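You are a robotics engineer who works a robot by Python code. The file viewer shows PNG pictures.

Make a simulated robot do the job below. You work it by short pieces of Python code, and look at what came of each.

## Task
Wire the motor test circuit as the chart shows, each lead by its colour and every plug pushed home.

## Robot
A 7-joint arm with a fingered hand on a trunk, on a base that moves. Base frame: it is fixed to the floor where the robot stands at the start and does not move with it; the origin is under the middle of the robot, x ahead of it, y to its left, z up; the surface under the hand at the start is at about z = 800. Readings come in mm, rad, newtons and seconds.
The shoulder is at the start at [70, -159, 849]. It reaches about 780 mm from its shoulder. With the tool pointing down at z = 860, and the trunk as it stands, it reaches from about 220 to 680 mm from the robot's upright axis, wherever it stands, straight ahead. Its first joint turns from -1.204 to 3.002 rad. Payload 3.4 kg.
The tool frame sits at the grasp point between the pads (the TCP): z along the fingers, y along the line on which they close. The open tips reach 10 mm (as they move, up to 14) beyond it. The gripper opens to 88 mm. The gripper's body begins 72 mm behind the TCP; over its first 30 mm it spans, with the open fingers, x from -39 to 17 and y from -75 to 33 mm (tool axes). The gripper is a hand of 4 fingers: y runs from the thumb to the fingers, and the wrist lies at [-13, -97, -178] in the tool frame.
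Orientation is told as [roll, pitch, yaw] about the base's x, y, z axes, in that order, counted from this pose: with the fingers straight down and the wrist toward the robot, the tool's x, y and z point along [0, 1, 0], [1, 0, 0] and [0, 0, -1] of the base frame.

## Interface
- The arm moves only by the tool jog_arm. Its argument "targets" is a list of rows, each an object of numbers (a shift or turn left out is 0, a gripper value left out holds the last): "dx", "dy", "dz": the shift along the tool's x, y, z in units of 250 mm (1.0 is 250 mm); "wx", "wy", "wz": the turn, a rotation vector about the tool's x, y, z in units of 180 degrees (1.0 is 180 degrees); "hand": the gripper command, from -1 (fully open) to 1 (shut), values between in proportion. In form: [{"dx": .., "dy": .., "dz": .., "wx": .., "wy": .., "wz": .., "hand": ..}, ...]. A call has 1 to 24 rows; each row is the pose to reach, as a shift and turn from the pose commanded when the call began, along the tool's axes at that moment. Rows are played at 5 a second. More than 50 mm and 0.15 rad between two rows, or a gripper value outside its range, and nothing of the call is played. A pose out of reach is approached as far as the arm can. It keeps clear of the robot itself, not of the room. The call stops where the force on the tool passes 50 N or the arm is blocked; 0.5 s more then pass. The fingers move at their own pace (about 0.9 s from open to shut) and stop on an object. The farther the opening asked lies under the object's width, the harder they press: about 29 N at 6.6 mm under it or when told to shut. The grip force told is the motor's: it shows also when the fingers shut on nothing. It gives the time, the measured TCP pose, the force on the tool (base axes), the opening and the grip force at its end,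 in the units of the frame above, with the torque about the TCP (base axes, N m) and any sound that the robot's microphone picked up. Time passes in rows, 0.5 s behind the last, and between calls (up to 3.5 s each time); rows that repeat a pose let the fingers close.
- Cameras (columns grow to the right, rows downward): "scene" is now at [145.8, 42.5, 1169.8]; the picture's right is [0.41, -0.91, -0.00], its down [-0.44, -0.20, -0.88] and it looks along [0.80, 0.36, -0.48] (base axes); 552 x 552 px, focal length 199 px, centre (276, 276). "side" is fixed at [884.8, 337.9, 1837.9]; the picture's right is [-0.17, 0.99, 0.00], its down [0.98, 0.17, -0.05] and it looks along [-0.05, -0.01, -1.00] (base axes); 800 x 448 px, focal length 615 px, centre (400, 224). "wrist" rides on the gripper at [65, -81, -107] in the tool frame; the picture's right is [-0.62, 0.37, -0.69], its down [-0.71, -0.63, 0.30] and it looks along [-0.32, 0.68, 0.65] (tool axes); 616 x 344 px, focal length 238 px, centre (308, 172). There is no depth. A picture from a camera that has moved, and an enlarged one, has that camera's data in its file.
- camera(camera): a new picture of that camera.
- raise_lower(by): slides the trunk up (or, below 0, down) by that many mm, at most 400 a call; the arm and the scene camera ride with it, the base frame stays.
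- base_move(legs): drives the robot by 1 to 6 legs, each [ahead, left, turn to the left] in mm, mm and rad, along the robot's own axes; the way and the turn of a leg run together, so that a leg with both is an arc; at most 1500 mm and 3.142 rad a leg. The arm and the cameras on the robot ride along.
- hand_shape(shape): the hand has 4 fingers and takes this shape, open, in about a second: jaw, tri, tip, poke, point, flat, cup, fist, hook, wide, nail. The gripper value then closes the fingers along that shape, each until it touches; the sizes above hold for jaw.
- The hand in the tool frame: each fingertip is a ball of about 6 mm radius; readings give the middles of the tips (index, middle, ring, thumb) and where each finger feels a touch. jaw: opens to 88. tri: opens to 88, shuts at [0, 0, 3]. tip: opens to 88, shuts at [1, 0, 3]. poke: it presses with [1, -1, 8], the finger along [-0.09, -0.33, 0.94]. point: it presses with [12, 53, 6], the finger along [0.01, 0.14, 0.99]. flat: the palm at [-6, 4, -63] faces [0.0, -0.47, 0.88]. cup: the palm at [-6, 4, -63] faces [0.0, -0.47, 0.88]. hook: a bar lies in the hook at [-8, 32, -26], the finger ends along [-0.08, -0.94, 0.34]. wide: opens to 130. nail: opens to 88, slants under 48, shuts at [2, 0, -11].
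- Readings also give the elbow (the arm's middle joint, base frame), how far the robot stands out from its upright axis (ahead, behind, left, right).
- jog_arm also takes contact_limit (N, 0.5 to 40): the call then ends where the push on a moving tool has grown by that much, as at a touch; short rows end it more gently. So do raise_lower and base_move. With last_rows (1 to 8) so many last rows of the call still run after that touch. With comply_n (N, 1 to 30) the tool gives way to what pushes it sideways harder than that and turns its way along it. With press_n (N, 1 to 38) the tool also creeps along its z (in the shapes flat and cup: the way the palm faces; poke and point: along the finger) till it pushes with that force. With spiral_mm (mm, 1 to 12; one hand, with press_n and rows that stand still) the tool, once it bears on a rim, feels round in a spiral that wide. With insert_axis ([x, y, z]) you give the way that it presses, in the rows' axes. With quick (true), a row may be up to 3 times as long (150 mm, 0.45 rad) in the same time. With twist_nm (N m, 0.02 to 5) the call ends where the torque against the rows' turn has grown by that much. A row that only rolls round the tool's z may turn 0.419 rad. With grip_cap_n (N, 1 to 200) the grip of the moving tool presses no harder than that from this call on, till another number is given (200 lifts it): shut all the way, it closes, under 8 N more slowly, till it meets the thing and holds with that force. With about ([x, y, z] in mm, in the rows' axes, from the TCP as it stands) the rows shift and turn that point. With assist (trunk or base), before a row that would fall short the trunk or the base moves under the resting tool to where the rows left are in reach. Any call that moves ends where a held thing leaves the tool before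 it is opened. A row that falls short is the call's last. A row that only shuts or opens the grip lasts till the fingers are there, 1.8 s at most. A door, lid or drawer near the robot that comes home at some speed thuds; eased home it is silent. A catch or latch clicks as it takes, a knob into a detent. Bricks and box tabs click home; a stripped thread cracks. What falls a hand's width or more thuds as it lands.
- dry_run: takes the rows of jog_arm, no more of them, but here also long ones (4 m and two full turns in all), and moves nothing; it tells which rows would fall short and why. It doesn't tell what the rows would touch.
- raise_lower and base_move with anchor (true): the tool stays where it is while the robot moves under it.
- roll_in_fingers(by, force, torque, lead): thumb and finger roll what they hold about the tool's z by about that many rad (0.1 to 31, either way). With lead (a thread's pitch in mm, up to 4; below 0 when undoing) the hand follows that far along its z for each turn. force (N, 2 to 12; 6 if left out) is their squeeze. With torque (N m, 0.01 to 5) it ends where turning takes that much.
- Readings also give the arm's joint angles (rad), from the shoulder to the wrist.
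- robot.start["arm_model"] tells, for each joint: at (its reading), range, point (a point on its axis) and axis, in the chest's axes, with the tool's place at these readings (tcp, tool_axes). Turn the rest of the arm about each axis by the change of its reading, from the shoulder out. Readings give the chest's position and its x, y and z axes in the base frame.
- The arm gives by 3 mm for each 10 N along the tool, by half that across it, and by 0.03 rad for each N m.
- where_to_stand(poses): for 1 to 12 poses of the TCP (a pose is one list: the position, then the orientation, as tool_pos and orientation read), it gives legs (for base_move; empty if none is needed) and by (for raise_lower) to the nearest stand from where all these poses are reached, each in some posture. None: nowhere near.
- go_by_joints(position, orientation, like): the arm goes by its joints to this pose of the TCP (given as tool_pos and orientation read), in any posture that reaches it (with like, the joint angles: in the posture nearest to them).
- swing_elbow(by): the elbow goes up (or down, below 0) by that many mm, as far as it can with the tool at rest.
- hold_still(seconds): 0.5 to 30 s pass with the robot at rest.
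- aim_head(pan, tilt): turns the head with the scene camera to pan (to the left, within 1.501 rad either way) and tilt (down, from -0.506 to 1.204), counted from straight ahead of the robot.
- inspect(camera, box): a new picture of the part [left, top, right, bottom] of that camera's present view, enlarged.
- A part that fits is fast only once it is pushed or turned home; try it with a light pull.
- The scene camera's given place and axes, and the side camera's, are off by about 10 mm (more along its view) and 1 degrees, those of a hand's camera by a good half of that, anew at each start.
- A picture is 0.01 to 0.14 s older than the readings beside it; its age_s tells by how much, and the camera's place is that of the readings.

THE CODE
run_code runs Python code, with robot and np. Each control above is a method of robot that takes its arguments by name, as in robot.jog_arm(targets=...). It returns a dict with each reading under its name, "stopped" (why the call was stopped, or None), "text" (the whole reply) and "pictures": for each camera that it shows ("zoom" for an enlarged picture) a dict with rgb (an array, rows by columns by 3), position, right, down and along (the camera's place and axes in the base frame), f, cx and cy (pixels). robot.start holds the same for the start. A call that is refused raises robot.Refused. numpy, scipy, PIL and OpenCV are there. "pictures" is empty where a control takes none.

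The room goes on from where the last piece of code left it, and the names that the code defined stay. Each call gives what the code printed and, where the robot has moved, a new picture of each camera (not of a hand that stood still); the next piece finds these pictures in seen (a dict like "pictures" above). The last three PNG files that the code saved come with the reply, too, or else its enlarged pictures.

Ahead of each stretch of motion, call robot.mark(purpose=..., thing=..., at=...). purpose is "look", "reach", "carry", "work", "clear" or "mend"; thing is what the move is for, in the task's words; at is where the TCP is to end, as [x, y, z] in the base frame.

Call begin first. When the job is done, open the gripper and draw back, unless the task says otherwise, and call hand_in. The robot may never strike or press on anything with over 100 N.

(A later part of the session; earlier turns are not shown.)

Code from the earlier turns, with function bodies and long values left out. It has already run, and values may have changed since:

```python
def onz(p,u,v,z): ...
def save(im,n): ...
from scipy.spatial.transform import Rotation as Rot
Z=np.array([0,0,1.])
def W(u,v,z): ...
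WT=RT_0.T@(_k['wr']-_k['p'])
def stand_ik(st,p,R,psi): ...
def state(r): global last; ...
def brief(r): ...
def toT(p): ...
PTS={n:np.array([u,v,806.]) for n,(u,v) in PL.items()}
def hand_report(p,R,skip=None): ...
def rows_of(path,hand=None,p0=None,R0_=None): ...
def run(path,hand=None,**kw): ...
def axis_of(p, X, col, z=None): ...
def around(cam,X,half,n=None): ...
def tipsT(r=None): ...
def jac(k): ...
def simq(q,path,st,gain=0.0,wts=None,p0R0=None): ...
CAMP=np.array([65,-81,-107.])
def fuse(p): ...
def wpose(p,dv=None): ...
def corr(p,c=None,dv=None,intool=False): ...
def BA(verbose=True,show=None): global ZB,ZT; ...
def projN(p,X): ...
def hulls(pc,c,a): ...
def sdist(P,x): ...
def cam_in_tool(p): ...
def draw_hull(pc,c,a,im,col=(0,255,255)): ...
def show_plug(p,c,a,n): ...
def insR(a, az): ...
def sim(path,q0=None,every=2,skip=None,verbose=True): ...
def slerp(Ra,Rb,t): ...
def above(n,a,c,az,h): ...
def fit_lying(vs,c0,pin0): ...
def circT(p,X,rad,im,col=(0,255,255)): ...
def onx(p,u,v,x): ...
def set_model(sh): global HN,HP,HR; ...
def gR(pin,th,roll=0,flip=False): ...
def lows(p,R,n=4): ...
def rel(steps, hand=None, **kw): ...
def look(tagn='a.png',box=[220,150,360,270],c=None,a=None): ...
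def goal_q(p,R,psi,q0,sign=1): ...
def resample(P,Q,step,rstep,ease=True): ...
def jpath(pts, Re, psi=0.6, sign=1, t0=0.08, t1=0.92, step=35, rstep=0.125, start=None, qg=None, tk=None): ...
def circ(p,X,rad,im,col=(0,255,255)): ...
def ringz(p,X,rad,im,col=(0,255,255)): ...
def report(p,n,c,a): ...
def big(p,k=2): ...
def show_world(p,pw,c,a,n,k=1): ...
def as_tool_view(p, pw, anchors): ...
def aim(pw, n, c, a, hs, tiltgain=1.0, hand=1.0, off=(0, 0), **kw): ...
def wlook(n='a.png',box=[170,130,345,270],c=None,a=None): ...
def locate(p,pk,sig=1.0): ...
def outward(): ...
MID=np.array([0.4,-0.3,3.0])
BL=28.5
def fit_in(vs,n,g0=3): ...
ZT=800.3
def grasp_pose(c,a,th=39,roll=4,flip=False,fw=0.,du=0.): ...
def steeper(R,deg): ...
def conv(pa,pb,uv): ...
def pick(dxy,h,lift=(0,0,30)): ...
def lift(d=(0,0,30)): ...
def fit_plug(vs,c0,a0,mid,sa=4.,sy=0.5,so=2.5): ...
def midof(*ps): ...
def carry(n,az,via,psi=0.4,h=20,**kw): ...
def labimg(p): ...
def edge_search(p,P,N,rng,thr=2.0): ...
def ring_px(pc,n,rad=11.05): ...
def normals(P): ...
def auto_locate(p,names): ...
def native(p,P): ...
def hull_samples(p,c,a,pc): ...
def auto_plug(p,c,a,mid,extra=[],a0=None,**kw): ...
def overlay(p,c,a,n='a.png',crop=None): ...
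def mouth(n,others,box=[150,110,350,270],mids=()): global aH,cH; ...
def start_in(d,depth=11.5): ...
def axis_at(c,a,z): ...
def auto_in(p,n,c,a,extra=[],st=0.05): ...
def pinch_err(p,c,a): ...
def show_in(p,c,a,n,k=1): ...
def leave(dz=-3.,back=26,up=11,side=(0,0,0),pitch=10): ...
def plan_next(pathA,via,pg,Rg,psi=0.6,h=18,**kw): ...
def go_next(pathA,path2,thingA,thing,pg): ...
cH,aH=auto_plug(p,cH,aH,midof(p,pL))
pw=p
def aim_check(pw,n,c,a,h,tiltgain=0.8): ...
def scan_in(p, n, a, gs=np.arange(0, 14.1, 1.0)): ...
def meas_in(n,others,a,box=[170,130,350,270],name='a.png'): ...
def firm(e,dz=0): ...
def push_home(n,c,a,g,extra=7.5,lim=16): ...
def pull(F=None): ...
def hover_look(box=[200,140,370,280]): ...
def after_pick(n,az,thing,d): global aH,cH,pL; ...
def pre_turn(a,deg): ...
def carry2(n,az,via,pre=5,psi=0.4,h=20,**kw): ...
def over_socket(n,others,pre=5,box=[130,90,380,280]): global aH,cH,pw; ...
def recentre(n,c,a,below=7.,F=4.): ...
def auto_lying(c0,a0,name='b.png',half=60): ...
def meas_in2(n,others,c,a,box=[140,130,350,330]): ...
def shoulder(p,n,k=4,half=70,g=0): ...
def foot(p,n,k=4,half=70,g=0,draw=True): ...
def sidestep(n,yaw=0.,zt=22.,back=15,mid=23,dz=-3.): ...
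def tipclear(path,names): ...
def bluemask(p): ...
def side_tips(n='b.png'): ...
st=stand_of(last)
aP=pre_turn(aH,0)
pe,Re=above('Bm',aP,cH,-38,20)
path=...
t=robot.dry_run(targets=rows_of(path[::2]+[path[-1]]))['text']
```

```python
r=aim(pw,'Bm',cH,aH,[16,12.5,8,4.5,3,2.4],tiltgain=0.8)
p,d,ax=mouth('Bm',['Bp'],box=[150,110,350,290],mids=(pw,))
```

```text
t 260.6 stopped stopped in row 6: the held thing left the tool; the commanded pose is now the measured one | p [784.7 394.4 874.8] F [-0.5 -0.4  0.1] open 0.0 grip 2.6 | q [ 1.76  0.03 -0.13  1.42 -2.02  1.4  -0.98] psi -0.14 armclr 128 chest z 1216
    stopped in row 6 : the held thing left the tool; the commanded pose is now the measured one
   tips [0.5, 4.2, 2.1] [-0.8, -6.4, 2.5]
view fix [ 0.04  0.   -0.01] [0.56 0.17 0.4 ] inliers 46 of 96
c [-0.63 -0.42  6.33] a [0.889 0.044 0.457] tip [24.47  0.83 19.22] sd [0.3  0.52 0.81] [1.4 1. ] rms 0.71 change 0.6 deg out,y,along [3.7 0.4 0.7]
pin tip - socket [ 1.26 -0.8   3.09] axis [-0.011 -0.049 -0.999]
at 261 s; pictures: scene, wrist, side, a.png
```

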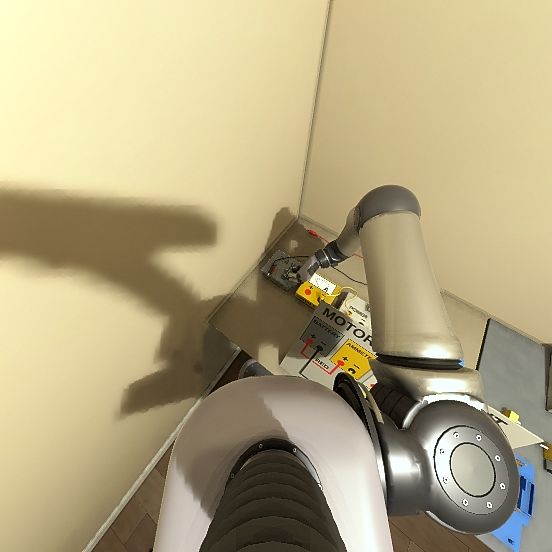

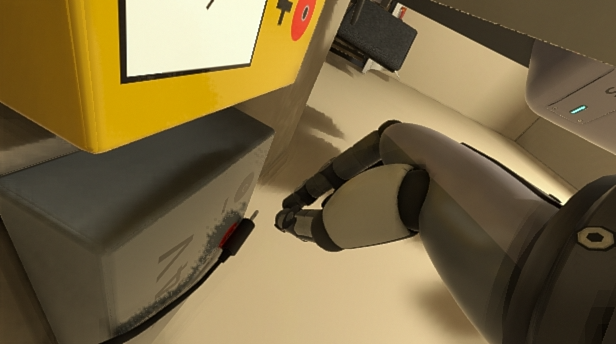

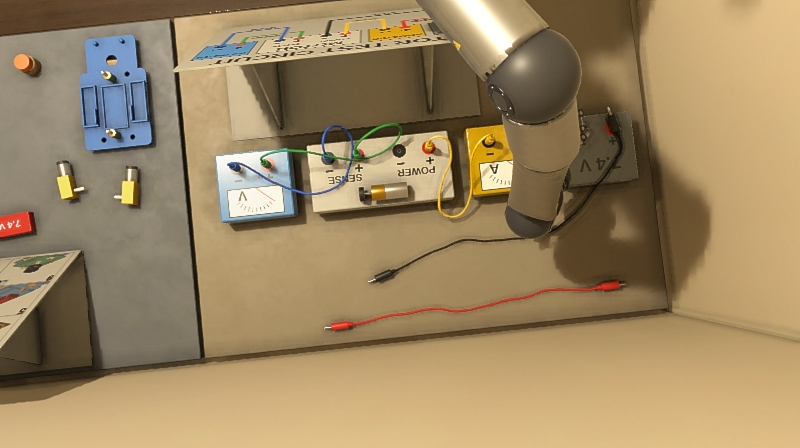

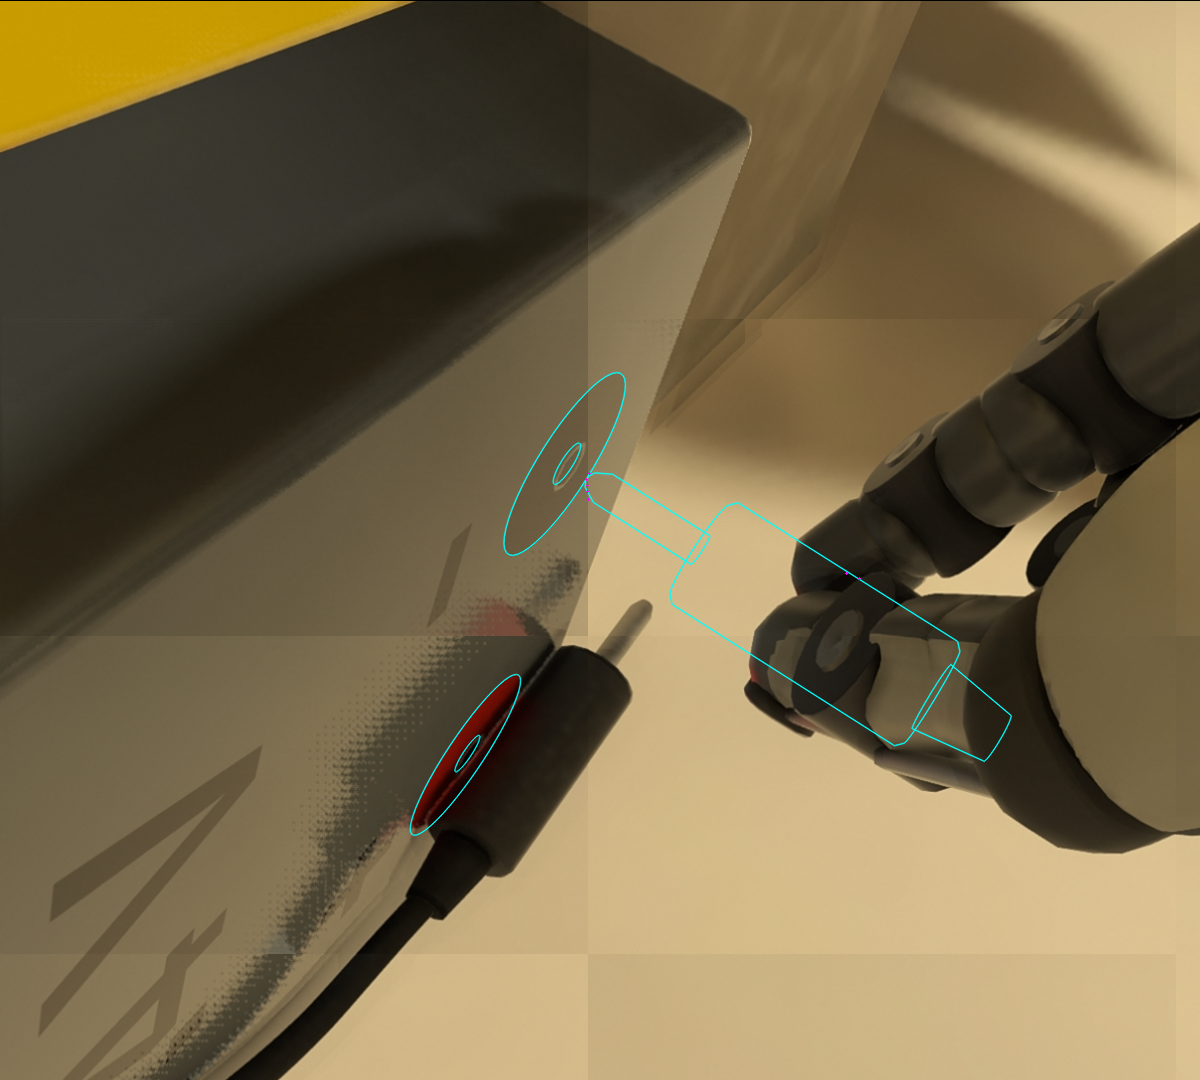

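```python
zs=around('side',np.array([780,440,847.]),50,'a.png')
for n in('Bm','Bp'):
    for az in(160,170,180,190,200,210,222):
        a_=np.array([0.8,0,0.6]);c_=MID+3*np.array([-a_[2],0,a_[0]])
        pe,Re=above(n,a_,c_,az,-12);o_=[]
        for psi in(-0.3,0.1,0.5,0.9):
            s_=[(q,c) for q,c in stand_ik(st,pe,Re,psi) if abs(q[4])<1.6]
            if s_: q,c=s_[0];o_.append('%.1f:%s c%d'%(psi,np.round(q,1).tolist(),c))
        print(n,az,'env %d %s low %d %s'%hand_report(pe,Re),' | '.join(o_))
```

```text
Bm 160 env 35 wrist low 13 DIP 0.9:[1.6, -0.2, 0.7, 1.5, 1.1, 1.7, -1.5] c31
Bm 170 env 63 wrist low 13 DIP 0.5:[1.8, -0.4, 0.5, 1.6, 1.2, 1.4, -1.4] c59 | 0.9:[1.6, -0.1, 0.7, 1.6, 0.9, 1.7, -1.6] c59
Bm 180 env 73 iMCP low 13 DIP 0.5:[1.8, -0.4, 0.5, 1.8, 1.0, 1.4, -1.4] c87 | 0.9:[1.6, -0.1, 0.7, 1.8, 0.8, 1.6, -1.6] c55
Bm 190 env 77 iMCP low 13 DIP 0.5:[1.8, -0.3, 0.5, 1.9, 0.8, 1.4, -1.4] c69 | 0.9:[1.6, -0.0, 0.7, 1.9, 0.6, 1.6, -1.6] c36
Bm 200 env 59 wrist low 13 DIP 0.5:[1.8, -0.3, 0.4, 2.0, 0.6, 1.4, -1.4] c46 | 0.9:[1.6, 0.0, 0.6, 2.0, 0.4, 1.6, -1.7] c17
Bm 210 env 31 wrist low 13 DIP 0.5:[1.8, -0.2, 0.4, 2.0, 0.4, 1.4, -1.4] c20 | 0.9:[1.6, 0.1, 0.6, 2.0, 0.2, 1.5, -1.7] c-2
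Bm 222 env 4 wrist low 13 DIP 0.1:[1.9, -0.4, 0.2, 2.1, 0.2, 1.3, -1.2] c0 | 0.5:[1.8, -0.1, 0.4, 2.1, 0.1, 1.4, -1.5] c-5 | 0.9:[1.6, 0.3, 0.6, 2.1, -0.1, 1.4, -1.9] c-12
Bp 160 env -14 wrist low 13 DIP 0.9:[1.5, -0.3, 0.7, 1.2, 1.1, 1.6, -1.7] c-18
Bp 170 env 13 wrist low 13 DIP 0.9:[1.5, -0.3, 0.7, 1.4, 1.0, 1.6, -1.7] c9
Bp 180 env 22 iMCP low 13 DIP 0.9:[1.6, -0.2, 0.7, 1.6, 0.8, 1.6, -1.7] c39
Bp 190 env 27 iMCP low 13 DIP 0.5:[1.8, -0.4, 0.5, 1.7, 0.9, 1.3, -1.5] c68 | 0.9:[1.6, -0.1, 0.7, 1.7, 0.7, 1.5, -1.7] c64
Bp 200 env 33 iMCP low 13 DIP 0.5:[1.8, -0.3, 0.5, 1.8, 0.7, 1.3, -1.5] c79 | 0.9:[1.6, -0.1, 0.7, 1.8, 0.5, 1.5, -1.7] c49
Bp 210 env 40 PIP low 13 DIP 0.5:[1.8, -0.3, 0.4, 1.9, 0.5, 1.3, -1.5] c58 | 0.9:[1.6, 0.0, 0.7, 1.9, 0.3, 1.4, -1.8] c30
Bp 222 env 45 PIP low 13 DIP 0.5:[1.8, -0.1, 0.4, 2.0, 0.2, 1.3, -1.5] c31 | 0.9:[1.6, 0.1, 0.6, 2.0, 0.0, 1.3, -1.9] c13
at 261 s; pictures: a.png
```

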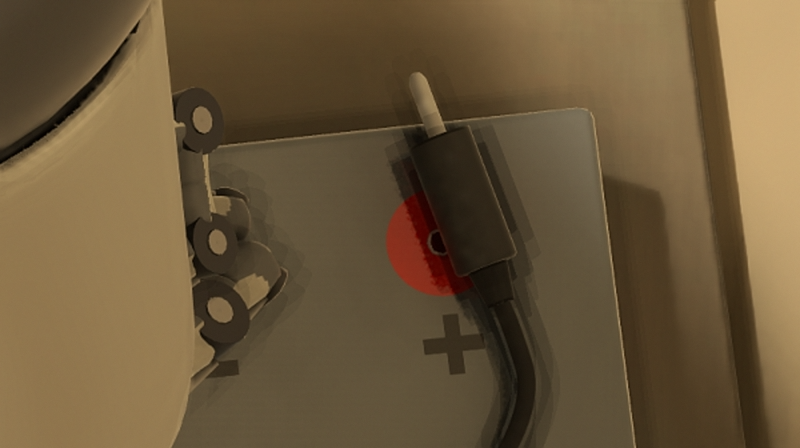

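```python
def fit_on(vs,c0,a0,z0):
    global ZT
    zt=ZT;ZT=z0
    try: return fit_lying(vs,c0,a0)
    finally: ZT=zt
pkS=dict(b=[(418,170),(430,205),(445,248),(478,150),(492,190),(508,235),(430,137),(455,129),(466,274),(508,260)],p=[(417,72),(412,92),(427,85),(424,125),(440,118)])
pkW=dict(b=[(565,647),(600,657),(630,690),(600,740),(560,797),(520,855)],p=[(648,601),(620,625),(632,640)])
c0=onz(corr(zs),465,200,847);a0=onz(corr(zs),417,72,847)-c0;a0/=np.linalg.norm(a0)
cB,aB=fit_on([(zs,pkS),(p,pkW)],c0,a0,840.75)
im=zs['rgb'].copy();draw_hull(corr(zs),cB,aB,im);save(im,'a.png')
im=p['rgb'].copy();draw_hull(corr(p),cB,aB,im);save(im[500:1000,300:800],'b.png')
pg,Rg=grasp_pose(cB,aB,39,3,False)
for fl in(False,True):
    pg,Rg=grasp_pose(cB,aB,39,3,fl);print(fl,pg.round(1),'a in tool',(Rg.T@aB).round(2),hand_report(pg,Rg),'wrist',(pg+Rg@WT).round(0))
    for psi in(-0.2,0.1,0.4,0.7):
        print('  ',psi,[(q.round(2).tolist(),round(c)) for q,c in stand_ik(st,pg,Rg,psi) if q[5]>0])
```

```text
lying [776.4 452.8 846.9] [-0.973 -0.229  0.   ] rms 1.03 [-0.  -0.2 -0.2  0.   0.2 -0.3]
False [778.1 452.8 849.4] a in tool [-0.78  0.    0.63] (np.float64(-66.92894195279075), 'wrist', np.float64(4.195653495138572), 'DIP') wrist [ 857.  563. 1000.]
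   -0.2 []
   0.1 []
   0.4 []
   0.7 []
True [778.5 453.7 848.9] a in tool [ 0.78 -0.    0.63] (np.float64(33.917604910630416), 'iMCP', np.float64(4.949803010329333), 'DIP') wrist [918. 394. 984.]
   -0.2 [([1.6, -0.18, -0.17, 0.96, -2.01, 1.23, 1.62], 98)]
   0.1 [([1.61, -0.04, 0.09, 0.96, -2.31, 1.12, 1.71], 98)]
   0.4 [([1.57, 0.09, 0.36, 0.96, -2.63, 1.03, 1.83], 98)]
   0.7 []
at 261 s; pictures: a.png, b.png
```

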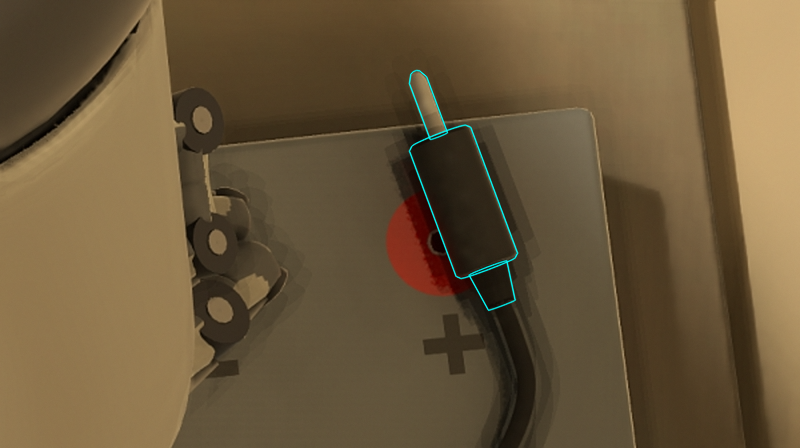

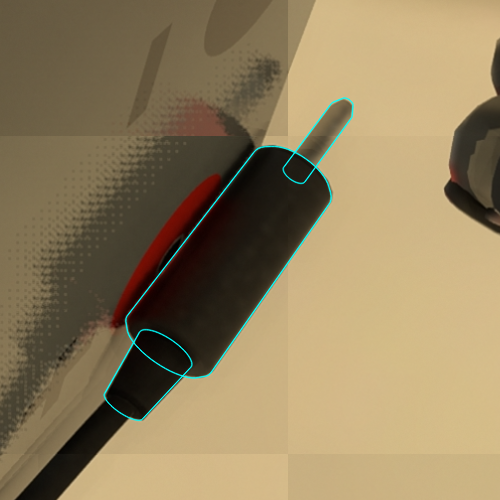

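```python
pg,Rg=grasp_pose(cB,aB,41,3.5,True)
p0_,_=state(last)
for psi in(-0.1,0.15):
    path2=jpath([np.array([790,405,905.]),np.array([786,440,903.]),pg+Z*17],Rg,psi=psi,t0=0.06,t1=0.85,rstep=0.15,tk=[0.25,0.7,1.0])
    sim(path2,verbose=psi==0.15)
```

```text
n 19 min arm 96 env 33 low 21 lim 0.12 | max err 0.1 dq 0.16 end [ 1.62 -0.28 -0.35  0.99 -1.83  1.35  1.62] psi -0.40 arm 96 env 33 iMCP low 21 DIP
0 [787. 397. 887.] [ 1.79  0.03 -0.14  1.43 -2.02  1.41 -0.95] psi -0.15 arm 132 env 133 thIP low 40 cam lim 0.43 err 0.0 dq 0.00
2 [790. 402. 903.] [ 1.85 -0.04 -0.17  1.44 -2.    1.44 -0.62] psi -0.19 arm 129 env 128 thIP low 58 thIP lim 0.36 err 0.1 dq 0.17
4 [790. 408. 905.] [ 1.86 -0.1  -0.2   1.4  -1.98  1.46 -0.29] psi -0.24 arm 127 env 118 ring2 low 59 thIP lim 0.31 err 0.1 dq 0.16
6 [790. 414. 905.] [ 1.85 -0.15 -0.22  1.35 -1.95  1.46  0.03] psi -0.27 arm 125 env 102 ring low 59 thIP lim 0.25 err 0.1 dq 0.16
8 [789. 421. 905.] [ 1.83 -0.19 -0.25  1.29 -1.93  1.47  0.36] psi -0.31 arm 123 env 85 ring low 59 thIP lim 0.21 err 0.1 dq 0.16
10 [788. 427. 904.] [ 1.81 -0.23 -0.28  1.23 -1.91  1.46  0.68] psi -0.34 arm 122 env 69 ring low 60 thIP lim 0.18 err 0.1 dq 0.16
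12 [787. 434. 904.] [ 1.78 -0.25 -0.3   1.17 -1.88  1.45  1.  ] psi -0.37 arm 115 env 57 ring low 61 thIP lim 0.15 err 0.1 dq 0.16
14 [786. 440. 903.] [ 1.75 -0.27 -0.33  1.13 -1.86  1.43  1.3 ] psi -0.40 arm 107 env 48 palm3 low 62 thIP lim 0.13 err 0.1 dq 0.15
16 [783. 447. 893.] [ 1.71 -0.29 -0.35  1.08 -1.83  1.39  1.58] psi -0.42 arm 102 env 40 iMCP low 48 DIP lim 0.11 err 0.1 dq 0.14
18 [779. 454. 866.] [ 1.62 -0.28 -0.36  0.99 -1.83  1.36  1.62] psi -0.41 arm 96 env 33 iMCP low 21 DIP lim 0.12 err 0.0 dq 0.03
n 19 min arm 96 env 33 low 21 lim 0.11 | max err 0.1 dq 0.17 end [ 1.62 -0.28 -0.36  0.99 -1.83  1.36  1.62] psi -0.41 arm 96 env 33 iMCP low 21 DIP
at 261 s; pictures: none, as the robot has not moved
```

```python
t=robot.dry_run(targets=rows_of(path2))['text'];print(t[:200])
if 'every row is in reach' in t:
    robot.mark(purpose='mend',thing='black plug that slipped onto the battery box',at=list(W(*pg)))
    r=run(path2,hand=0.58)
    p=wlook(box=[180,130,370,290]);auto_locate(p,['Bm']) if False else None
    im=p['rgb'].copy();draw_hull(corr(p),cB,aB,im);ringz(p,PTS['Bp'],11.05,im);save(im,'a.png')
    pt,Rt=wpose(p);m=pt+Rt@MID;print('pinch - plug',(m-cB).round(1),'tips',(tipsT()[[0,3]]-cB).round(1));side_tips()
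```

```text
every row is in reach
fingertips at the last pose, as now bent (base frame): [[624.0, 648.0, 863.0], [657.0, 660.0, 890.0], [671.0, 664.0, 887.0], [629.0, 639.0, 863.0]]
t 265.6 stopped None | p [779.9 453.9 864. ] F [ 0.4  0.2 -0.6] open 18.2 grip 0.0 | q [ 1.63 -0.24 -0.27  0.99 -1.91  1.31  1.63] psi -0.31 armclr 96 chest z 1216
pinch - plug [ 0.3 -0.2 15.6] tips [[ -1.8  13.8  14.1]
 [  6.  -15.   16.3]]
at 266 s; pictures: scene, wrist, side, a.png, b.png
```

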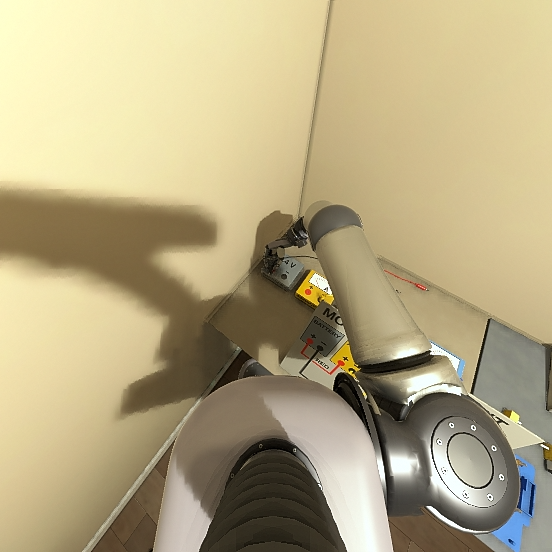

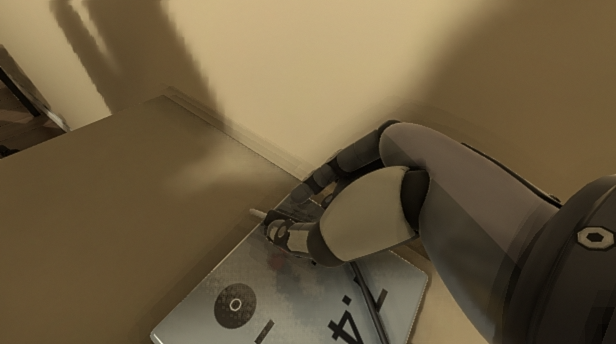

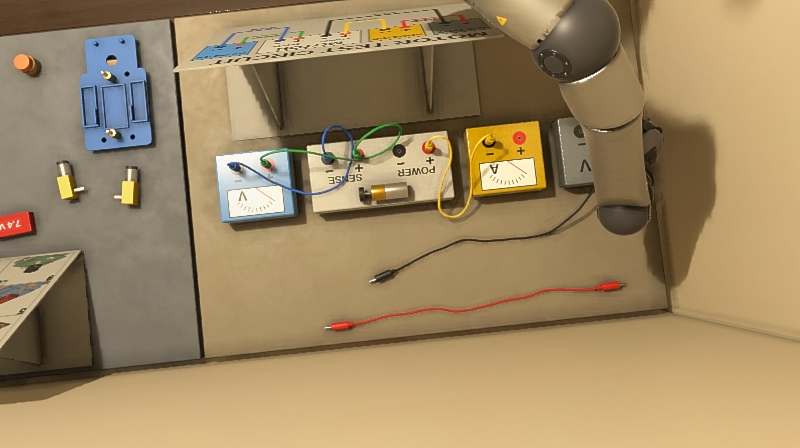

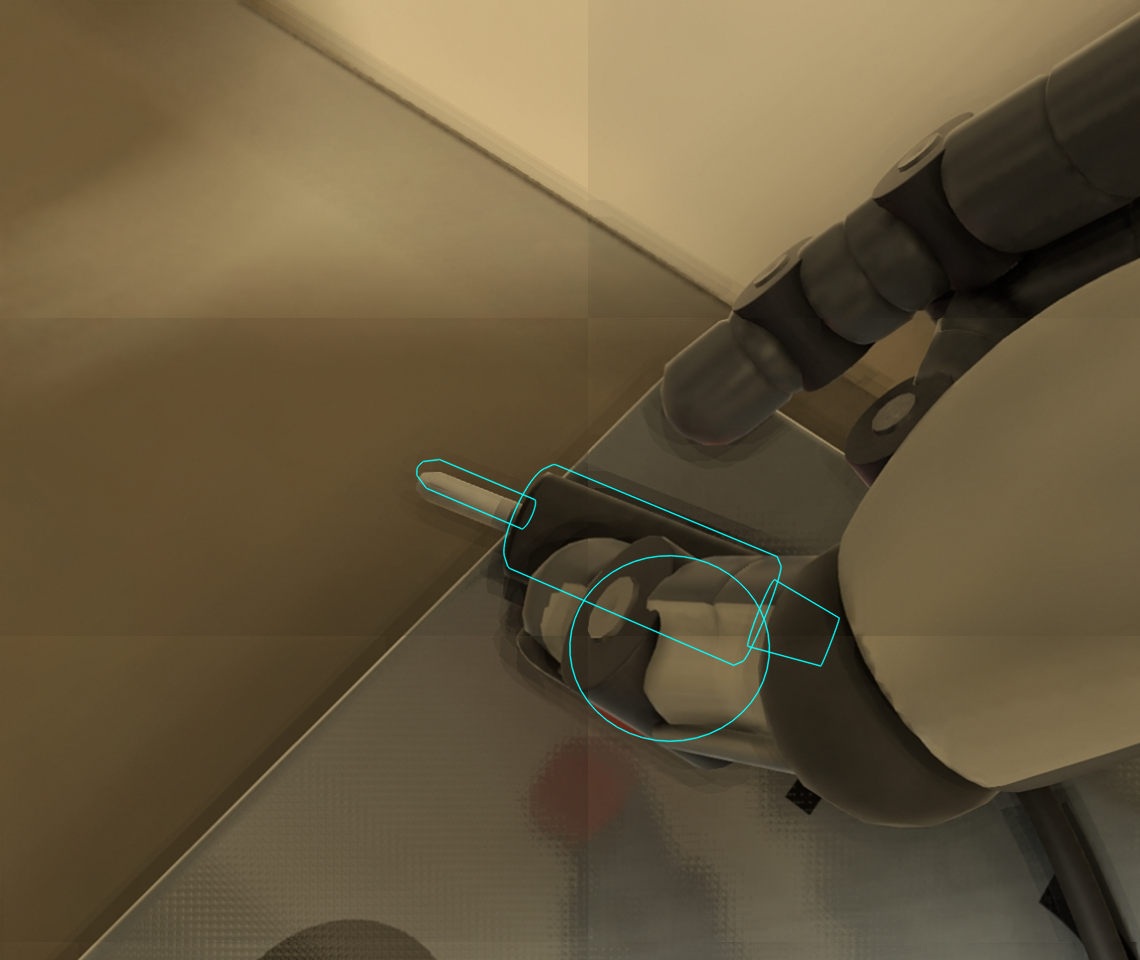

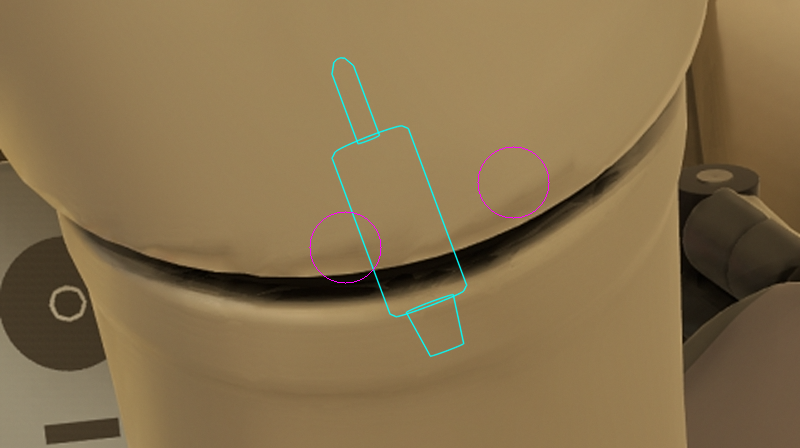

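```python
pk=dict(b=[(548,473),(523,500),(510,532),(505,565),(640,511),(720,545)],p=[(419,481),(433,472),(480,490),(470,512)])
c_,a_=fit_on([(p,pk)],cB,aB,840.75);pt,Rt=wpose(p);m=pt+Rt@MID;dd=c_-m;print(dd)
def pick2(dxy,h,z0,unroll=2.,ax=None):
    pa,Ra=state(last);ax=aB if ax is None else ax
    Rr=Rot.from_rotvec(ax*np.radians(unroll)).as_matrix()
    if (Rr@Ra)[2,1]<Ra[2,1]: Rr=Rr.T
    zs=[h*0.25,h*0.5,h-7,h-4.5,h-3,h-1.8,h-0.8,h+0.2,h+1.2,h+2.2,h+3.2];path=[]
    for i,z in enumerate(zs):
        f=min(1,(i+1)/2);R=slerp(Ra,Rr@Ra,f);path.append((pa+Ra@MID-R@MID+np.array([dxy[0]*f,dxy[1]*f,-z]),R))
    r=robot.jog_arm(targets=rows_of(path),contact_limit=3.0);brief(r);print(tipsT()[[0,3]].round(1))
    if not r['stopped'] or tipsT()[[0,3],2].mean()>z0+10.5: print('unexpected touch height');return False
    r=rel([(0,0,-1.6),(0,0,-2.2),(0,0,-2.2),(0,0,-2.2)],hand=[0.58,0.58,1,1],grip_cap_n=5)
    ft=np.array(r['fingertips']);return 16<np.linalg.norm(ft[0]-ft[3])<24
ok=pick2((dd[0],dd[1]),-dd[2],840.75);print(ok)
if ok:
    cH,aH=np.array([-1,0,6.]),np.array([0.755,0,0.656]);pe,Re=above('Bm',aH,cH,-42,0)
    robot.mark(purpose='mend',thing='black plug back to battery minus',at=list(W(*pe)))
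    r=lift((2,-3,22));pL=look(c=cH,a=aH);cH,aH=auto_plug(pL,cH,aH,midof(pL));show_plug(pL,cH,aH,'a.png')
```

```text
lying [777.1 452.  846.9] [-0.976 -0.217  0.   ] rms 1.42 [ 0.   0.  -0.5]
[  0.30311314  -0.69050357 -15.59091616]
t 268.3 stopped stopped in row 11: the force on the tool changed by as much as was asked; the commanded pose now lies on the row's line, as far along as the tool got | p [779.9 452.9 850.7] F [ 0.5 -0.   2.1] open 18.4 grip 0.0 | q [ 1.58 -0.21 -0.26  0.94 -1.9   1.31  1.61] psi -0.30 armclr 101 chest z 1216
    touch : [[-4.7, 15.7, 9.9], None, None, None]
    stopped in row 11 : the force on the tool changed by as much as was asked; the commanded pose now lies on the row's line, as far along as the tool got
[[773.4 466.1 847.3]
 [782.4 436.8 849.3]]
t 270.2 stopped None | p [778.4 454.2 848. ] F [0.4 1.8 4.4] open 5.6 grip 4.4 | q [ 1.57 -0.21 -0.26  0.94 -1.9   1.31  1.61] psi -0.30 armclr 100 chest z 1216
    mean force : [-0.26, 1.09, 4.37]
    touch : [[-1.3, 5.3, 5.3], None, None, [-1.4, -9.2, 3.6]]
   tips [1.1, 8.2, 4.1] [0.4, -12.1, 2.6] [[773.1, 461.4, 845.4], [779.2, 442.0, 846.6]]
True
t 271.9 stopped None | p [780.8 450.3 870. ] F [ 0.2 -0.4  0. ] open 5.0 grip 3.0 | q [ 1.65 -0.22 -0.26  1.02 -1.9   1.33  1.59] psi -0.31 armclr 103 chest z 1216
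    touch : [[0.6, 4.3, 3.7], None, None, [-0.1, -8.3, 3.3]]
   tips [1.1, 8.2, 4.1] [-0.5, -12.5, 1.8] [[775.5, 457.4, 867.4], [782.9, 437.9, 868.7]]
c [-0.87 -1.61  3.5 ] a [0.787 0.028 0.616] tip [21.37 -0.82 20.9 ] sd [0.28 0.49 0.71] [3.7 2.4] rms 1.09 change 3.4 deg out,y,along [ 1.2  0.6 -0.6]
at 272 s; pictures: scene, wrist, side, a.png
```

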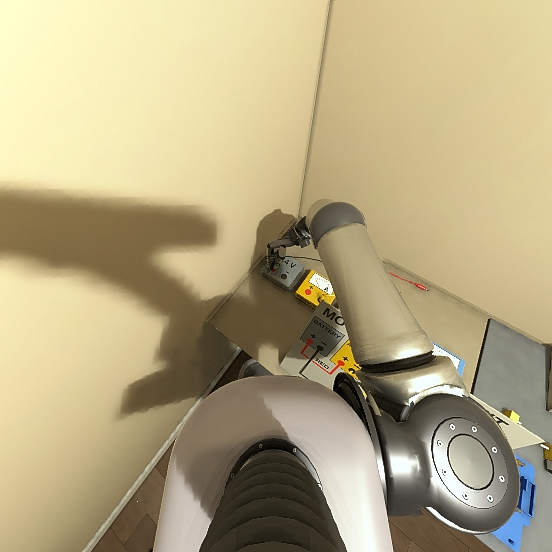

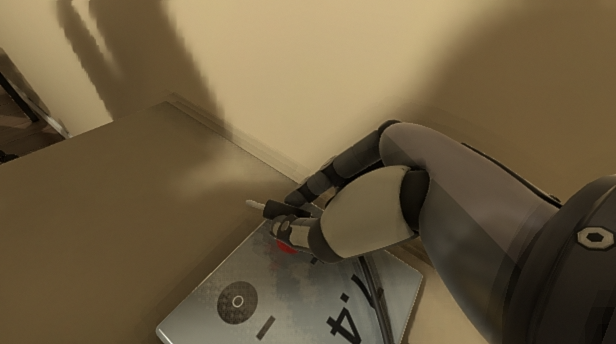

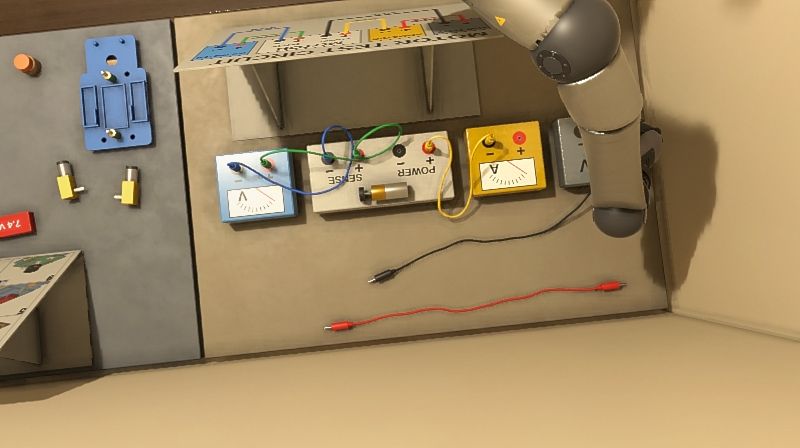

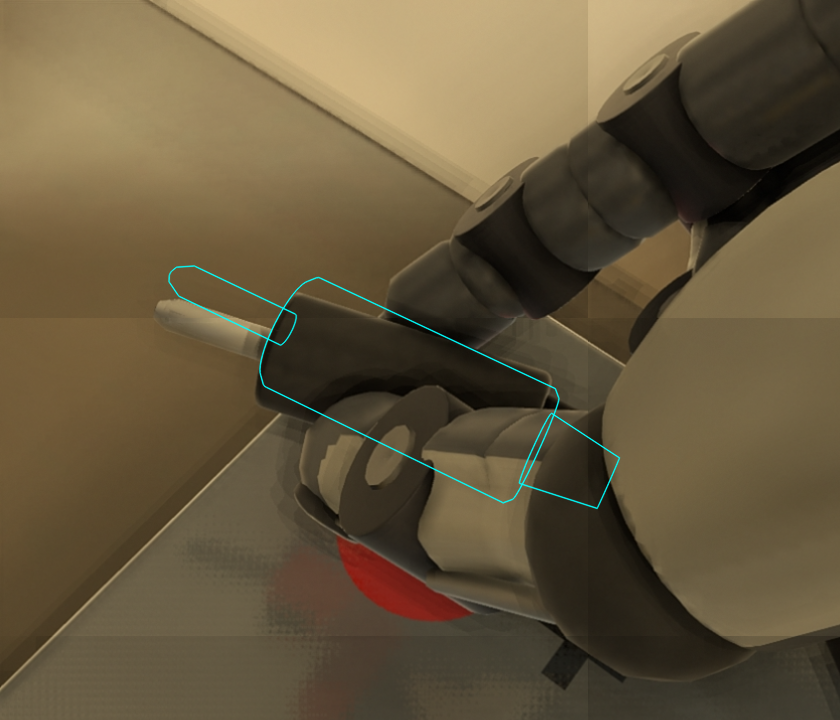

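```python
pk=dict(b=[(299,293),(274,325),(261,365),(257,400),(285,412),(380,317),(470,346),(543,371),(549,390)],p=[(156,311),(170,299),(225,316),(255,326),(175,328),(215,342),(245,353)])
cH,aH=fit_plug([(pL,pk)],np.array([-1,-1.5,5.]),np.array([0.755,-0.05,0.656]),midof(pL),sa=6)
cH,aH=auto_plug(pL,cH,aH,midof(pL));show_plug(pL,cH,aH,'a.png')
```

```text
c [-1.47 -0.86  5.25] a [ 0.742 -0.072  0.667] tip [19.48 -2.88 24.09] sd [0.47 0.8  1.16] [1.4 1. ] rms 0.96 change 1.6 deg out,y,along [2.9 1.3 0.1]
c [-1.47 -1.3   4.84] a [ 0.743 -0.074  0.665] tip [19.52 -3.39 23.63] sd [0.32 0.56 0.83] [0.9 0.7] rms 0.57 change 0.2 deg out,y,along [ 2.6  0.8 -0.1]
at 272 s; pictures: a.png
```

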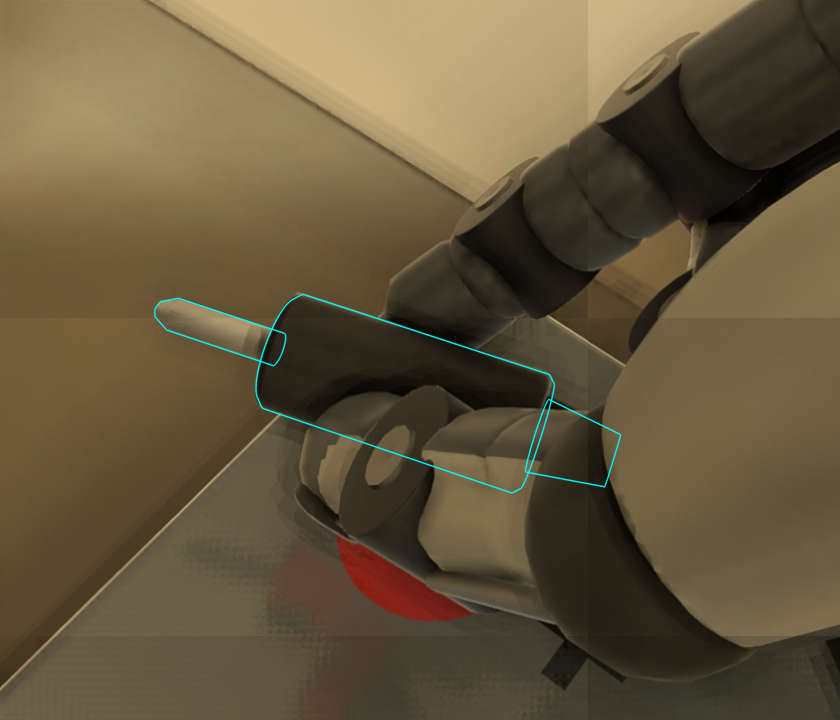

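```python
aP=pre_turn(aH,4);pe,Re=above('Bm',aP,cH,-42,19)
path=jpath([np.array([786,438,897.]),np.array([788,408,903.]),pe],Re,psi=-0.1,t0=0.04,t1=0.92,rstep=0.135,tk=[0.3,0.72,1.0]);sim(path,verbose=False)
print([int((pp+RR@(cH+aP*28.3))[2]) for pp,RR in path])
t=robot.dry_run(targets=rows_of(path[:24]))['text'];print(t[:60])
if 'every row is in reach' in t:
    r=run(path,hand=1.0)
    d,ax=over_socket('Bm',['Bp'],pre=4)
```

```text
n 18 min arm 105 env 40 low 35 lim 0.18 | max err 0.1 dq 0.15 end [ 1.85  0.08 -0.06  1.49 -2.11  1.31 -0.75] psi -0.04 arm 136 env 136 thIP low 45 cam
[874, 880, 883, 884, 883, 882, 880, 879, 877, 876, 875, 874, 873, 872, 871, 868, 865, 859]
every row is in reach
fingertips at the last pose, as now be
t 276.0 stopped None | p [783.4 394.3 889.3] F [ 0.1 -0.1 -0.1] open 5.0 grip 3.1 | q [ 1.85  0.07 -0.07  1.5  -2.09  1.32 -0.76] psi -0.06 armclr 136 chest z 1216
    touch : [[-0.3, 3.9, 5.7], None, None, [0.0, -8.3, 2.4]]
view fix [ 0.02  0.   -0.02] [-0.3  -0.27  1.19] inliers 96 of 96
c [-0.77 -1.21  5.63] a [0.74  0.018 0.672] tip [20.14 -0.69 24.62] sd [0.33 0.56 0.82] [0.9 0.6] rms 0.42 change 6.9 deg out,y,along [2.7 0.9 1. ]
pin tip - socket [-2.52  1.4  18.69] axis [-0.102  0.063 -0.993]
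-9 [('DIP', np.float64(18.4)), ('thIP', np.float64(22.4)), ('PIP', np.float64(30.0)), ('thpp', np.float64(32.7))]
at 276 s; pictures: scene, wrist, side, a.png
```

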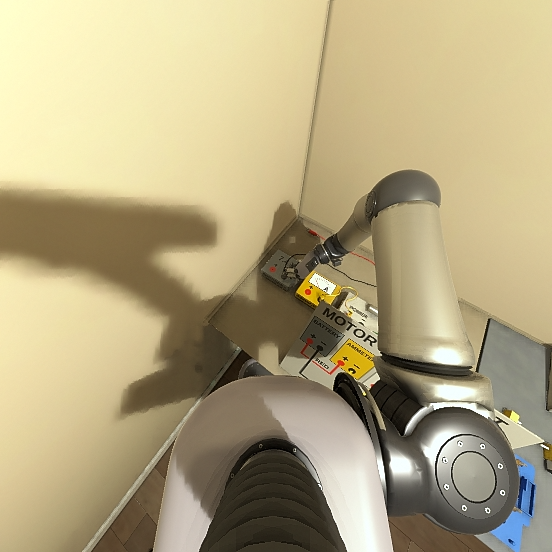

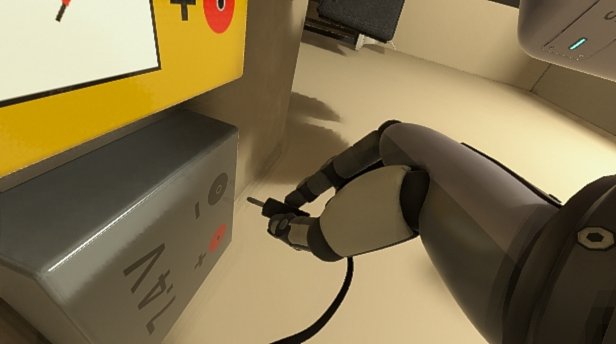

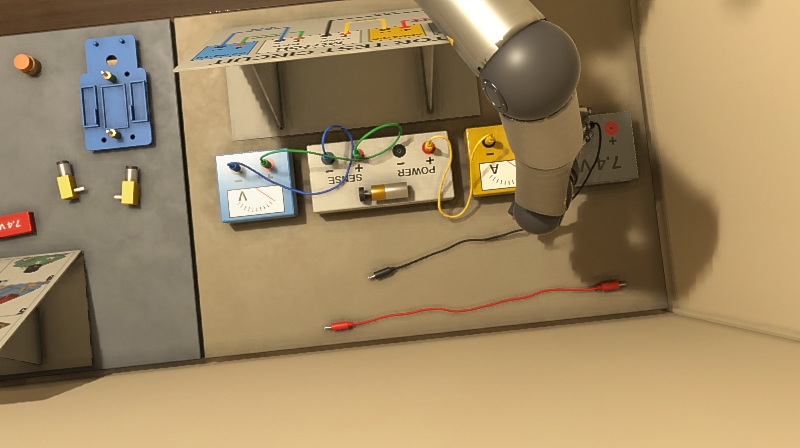

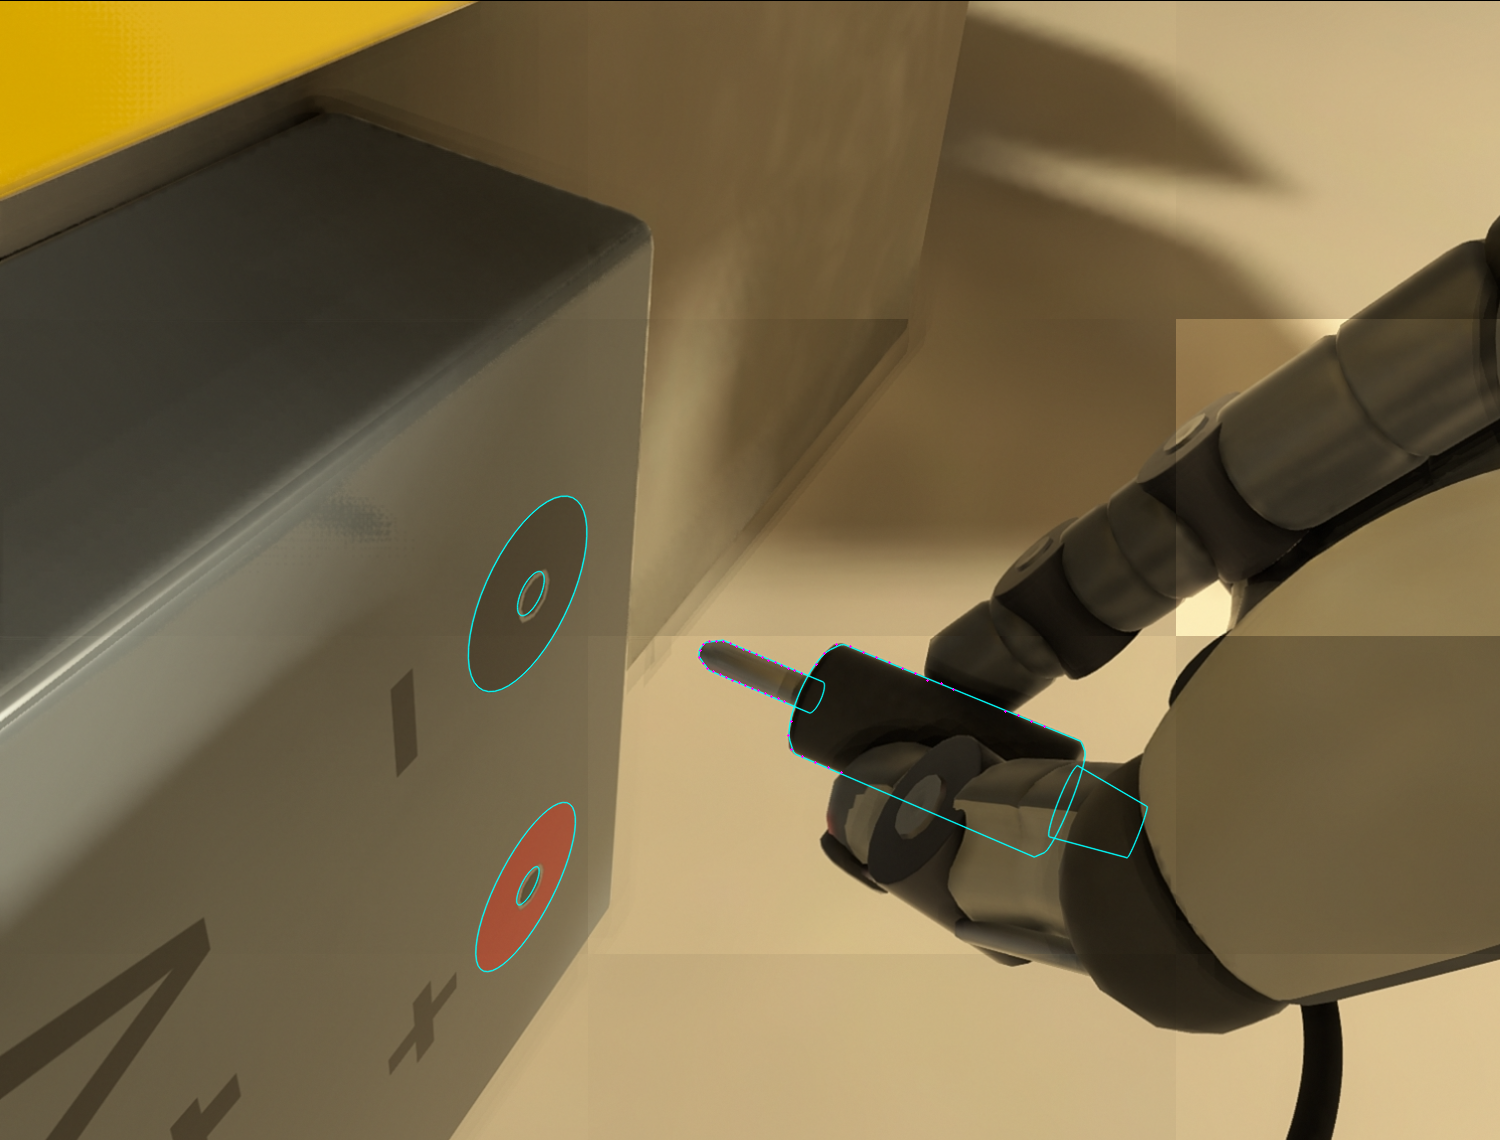

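```python
r=aim(pw,'Bm',cH,aH,[16,11.5,7,4,2.3],tiltgain=0.85)
p,d,ax=mouth('Bm',['Bp'],box=[150,110,350,290],mids=(pL,pw))
```

```text
t 277.7 stopped None | p [782.3 394.8 874.2] F [ 0.8 -0.7  0.2] open 4.6 grip 2.9 | q [ 1.86  0.04 -0.06  1.52 -2.09  1.21 -0.77] psi -0.06 armclr 133 chest z 1217
    touch : [[1.0, 4.4, 5.5], None, None, [0.2, -7.4, 3.6]]
   tips [1.2, 7.2, 4.0] [0.0, -13.1, 2.8]
view fix [ 0.03  0.   -0.02] [ 0.87 -0.28 -0.02] inliers 90 of 96
c [-1.24 -1.59  5.8 ] a [ 0.736 -0.003  0.677] tip [19.54 -1.67 24.93] sd [0.3  0.52 0.78] [0.8 0.6] rms 0.43 change 1.3 deg out,y,along [3.1 0.8 0.6]
pin tip - socket [0.64 0.95 2.34] axis [ 0.001  0.02  -1.   ]
at 278 s; pictures: scene, wrist, side, a.png
```

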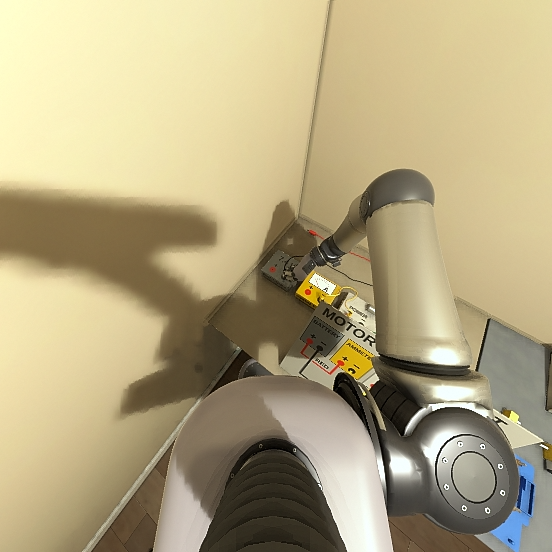

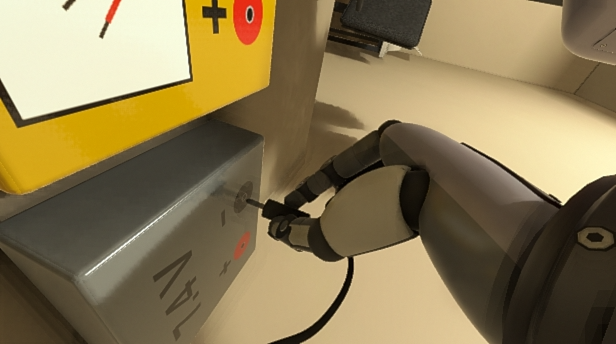

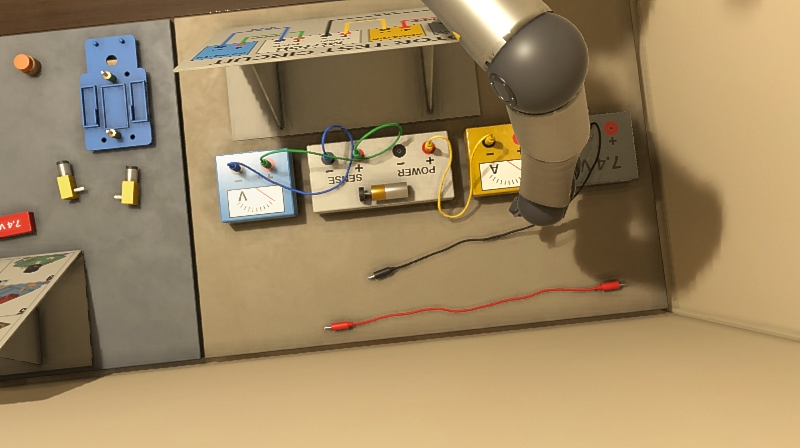

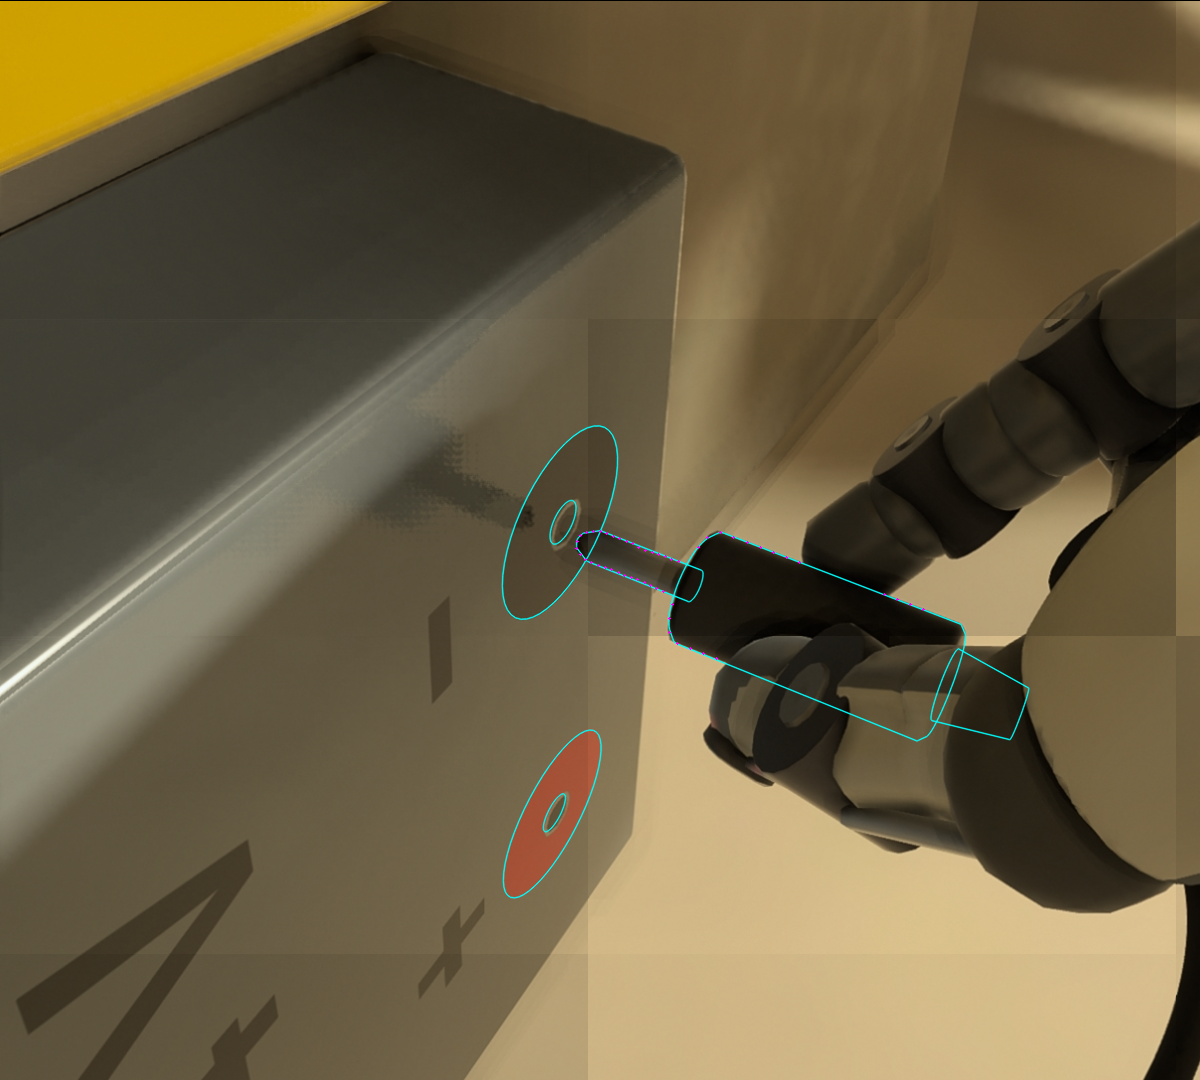

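```python
robot.mark(purpose='work',thing='black plug into battery minus',at=list(W(*(state(last)[0]-Z*16))))
r=start_in(d,11.5)
p=wlook(box=[170,130,350,290]);auto_locate(p,['Bm','Bp']);cI,aI,g=auto_in(p,'Bm',PTS['Bm']+Z*(6.5+BL/2),-Z);e=pinch_err(p,cI,aI);show_in(p,cI,aI,'a.png')
```

```text
t 280.1 stopped None | p [781.9 393.5 861.9] F [-0.5  0.1  5.1] open 5.6 grip 4.6 | q [ 1.82  0.04 -0.06  1.49 -2.08  1.2  -0.78] psi -0.06 armclr 128 chest z 1217
    mean force : [0.03, -0.2, 4.45]
    touch : [[-0.4, 4.0, 3.9], None, None, [-1.1, -8.3, 2.4]]
   tips [1.6, 7.6, 4.2] [-1.1, -11.6, 2.9] [[774.1, 394.3, 857.9], [792.9, 398.2, 860.8]]
view fix [ 0.02  0.01 -0.01] [-0.13 -0.37  0.55] inliers 62 of 96
Bm gap 6.38 axis [ 0.065  0.013 -0.998] rms 0.46
pinch [781.5 395.4 859.5] plug axis - pinch [0.27 3.72 0.  ] outward 3.63 y -0.88 below shoulder 16.1
at 280 s; pictures: scene, wrist, side, a.png
```

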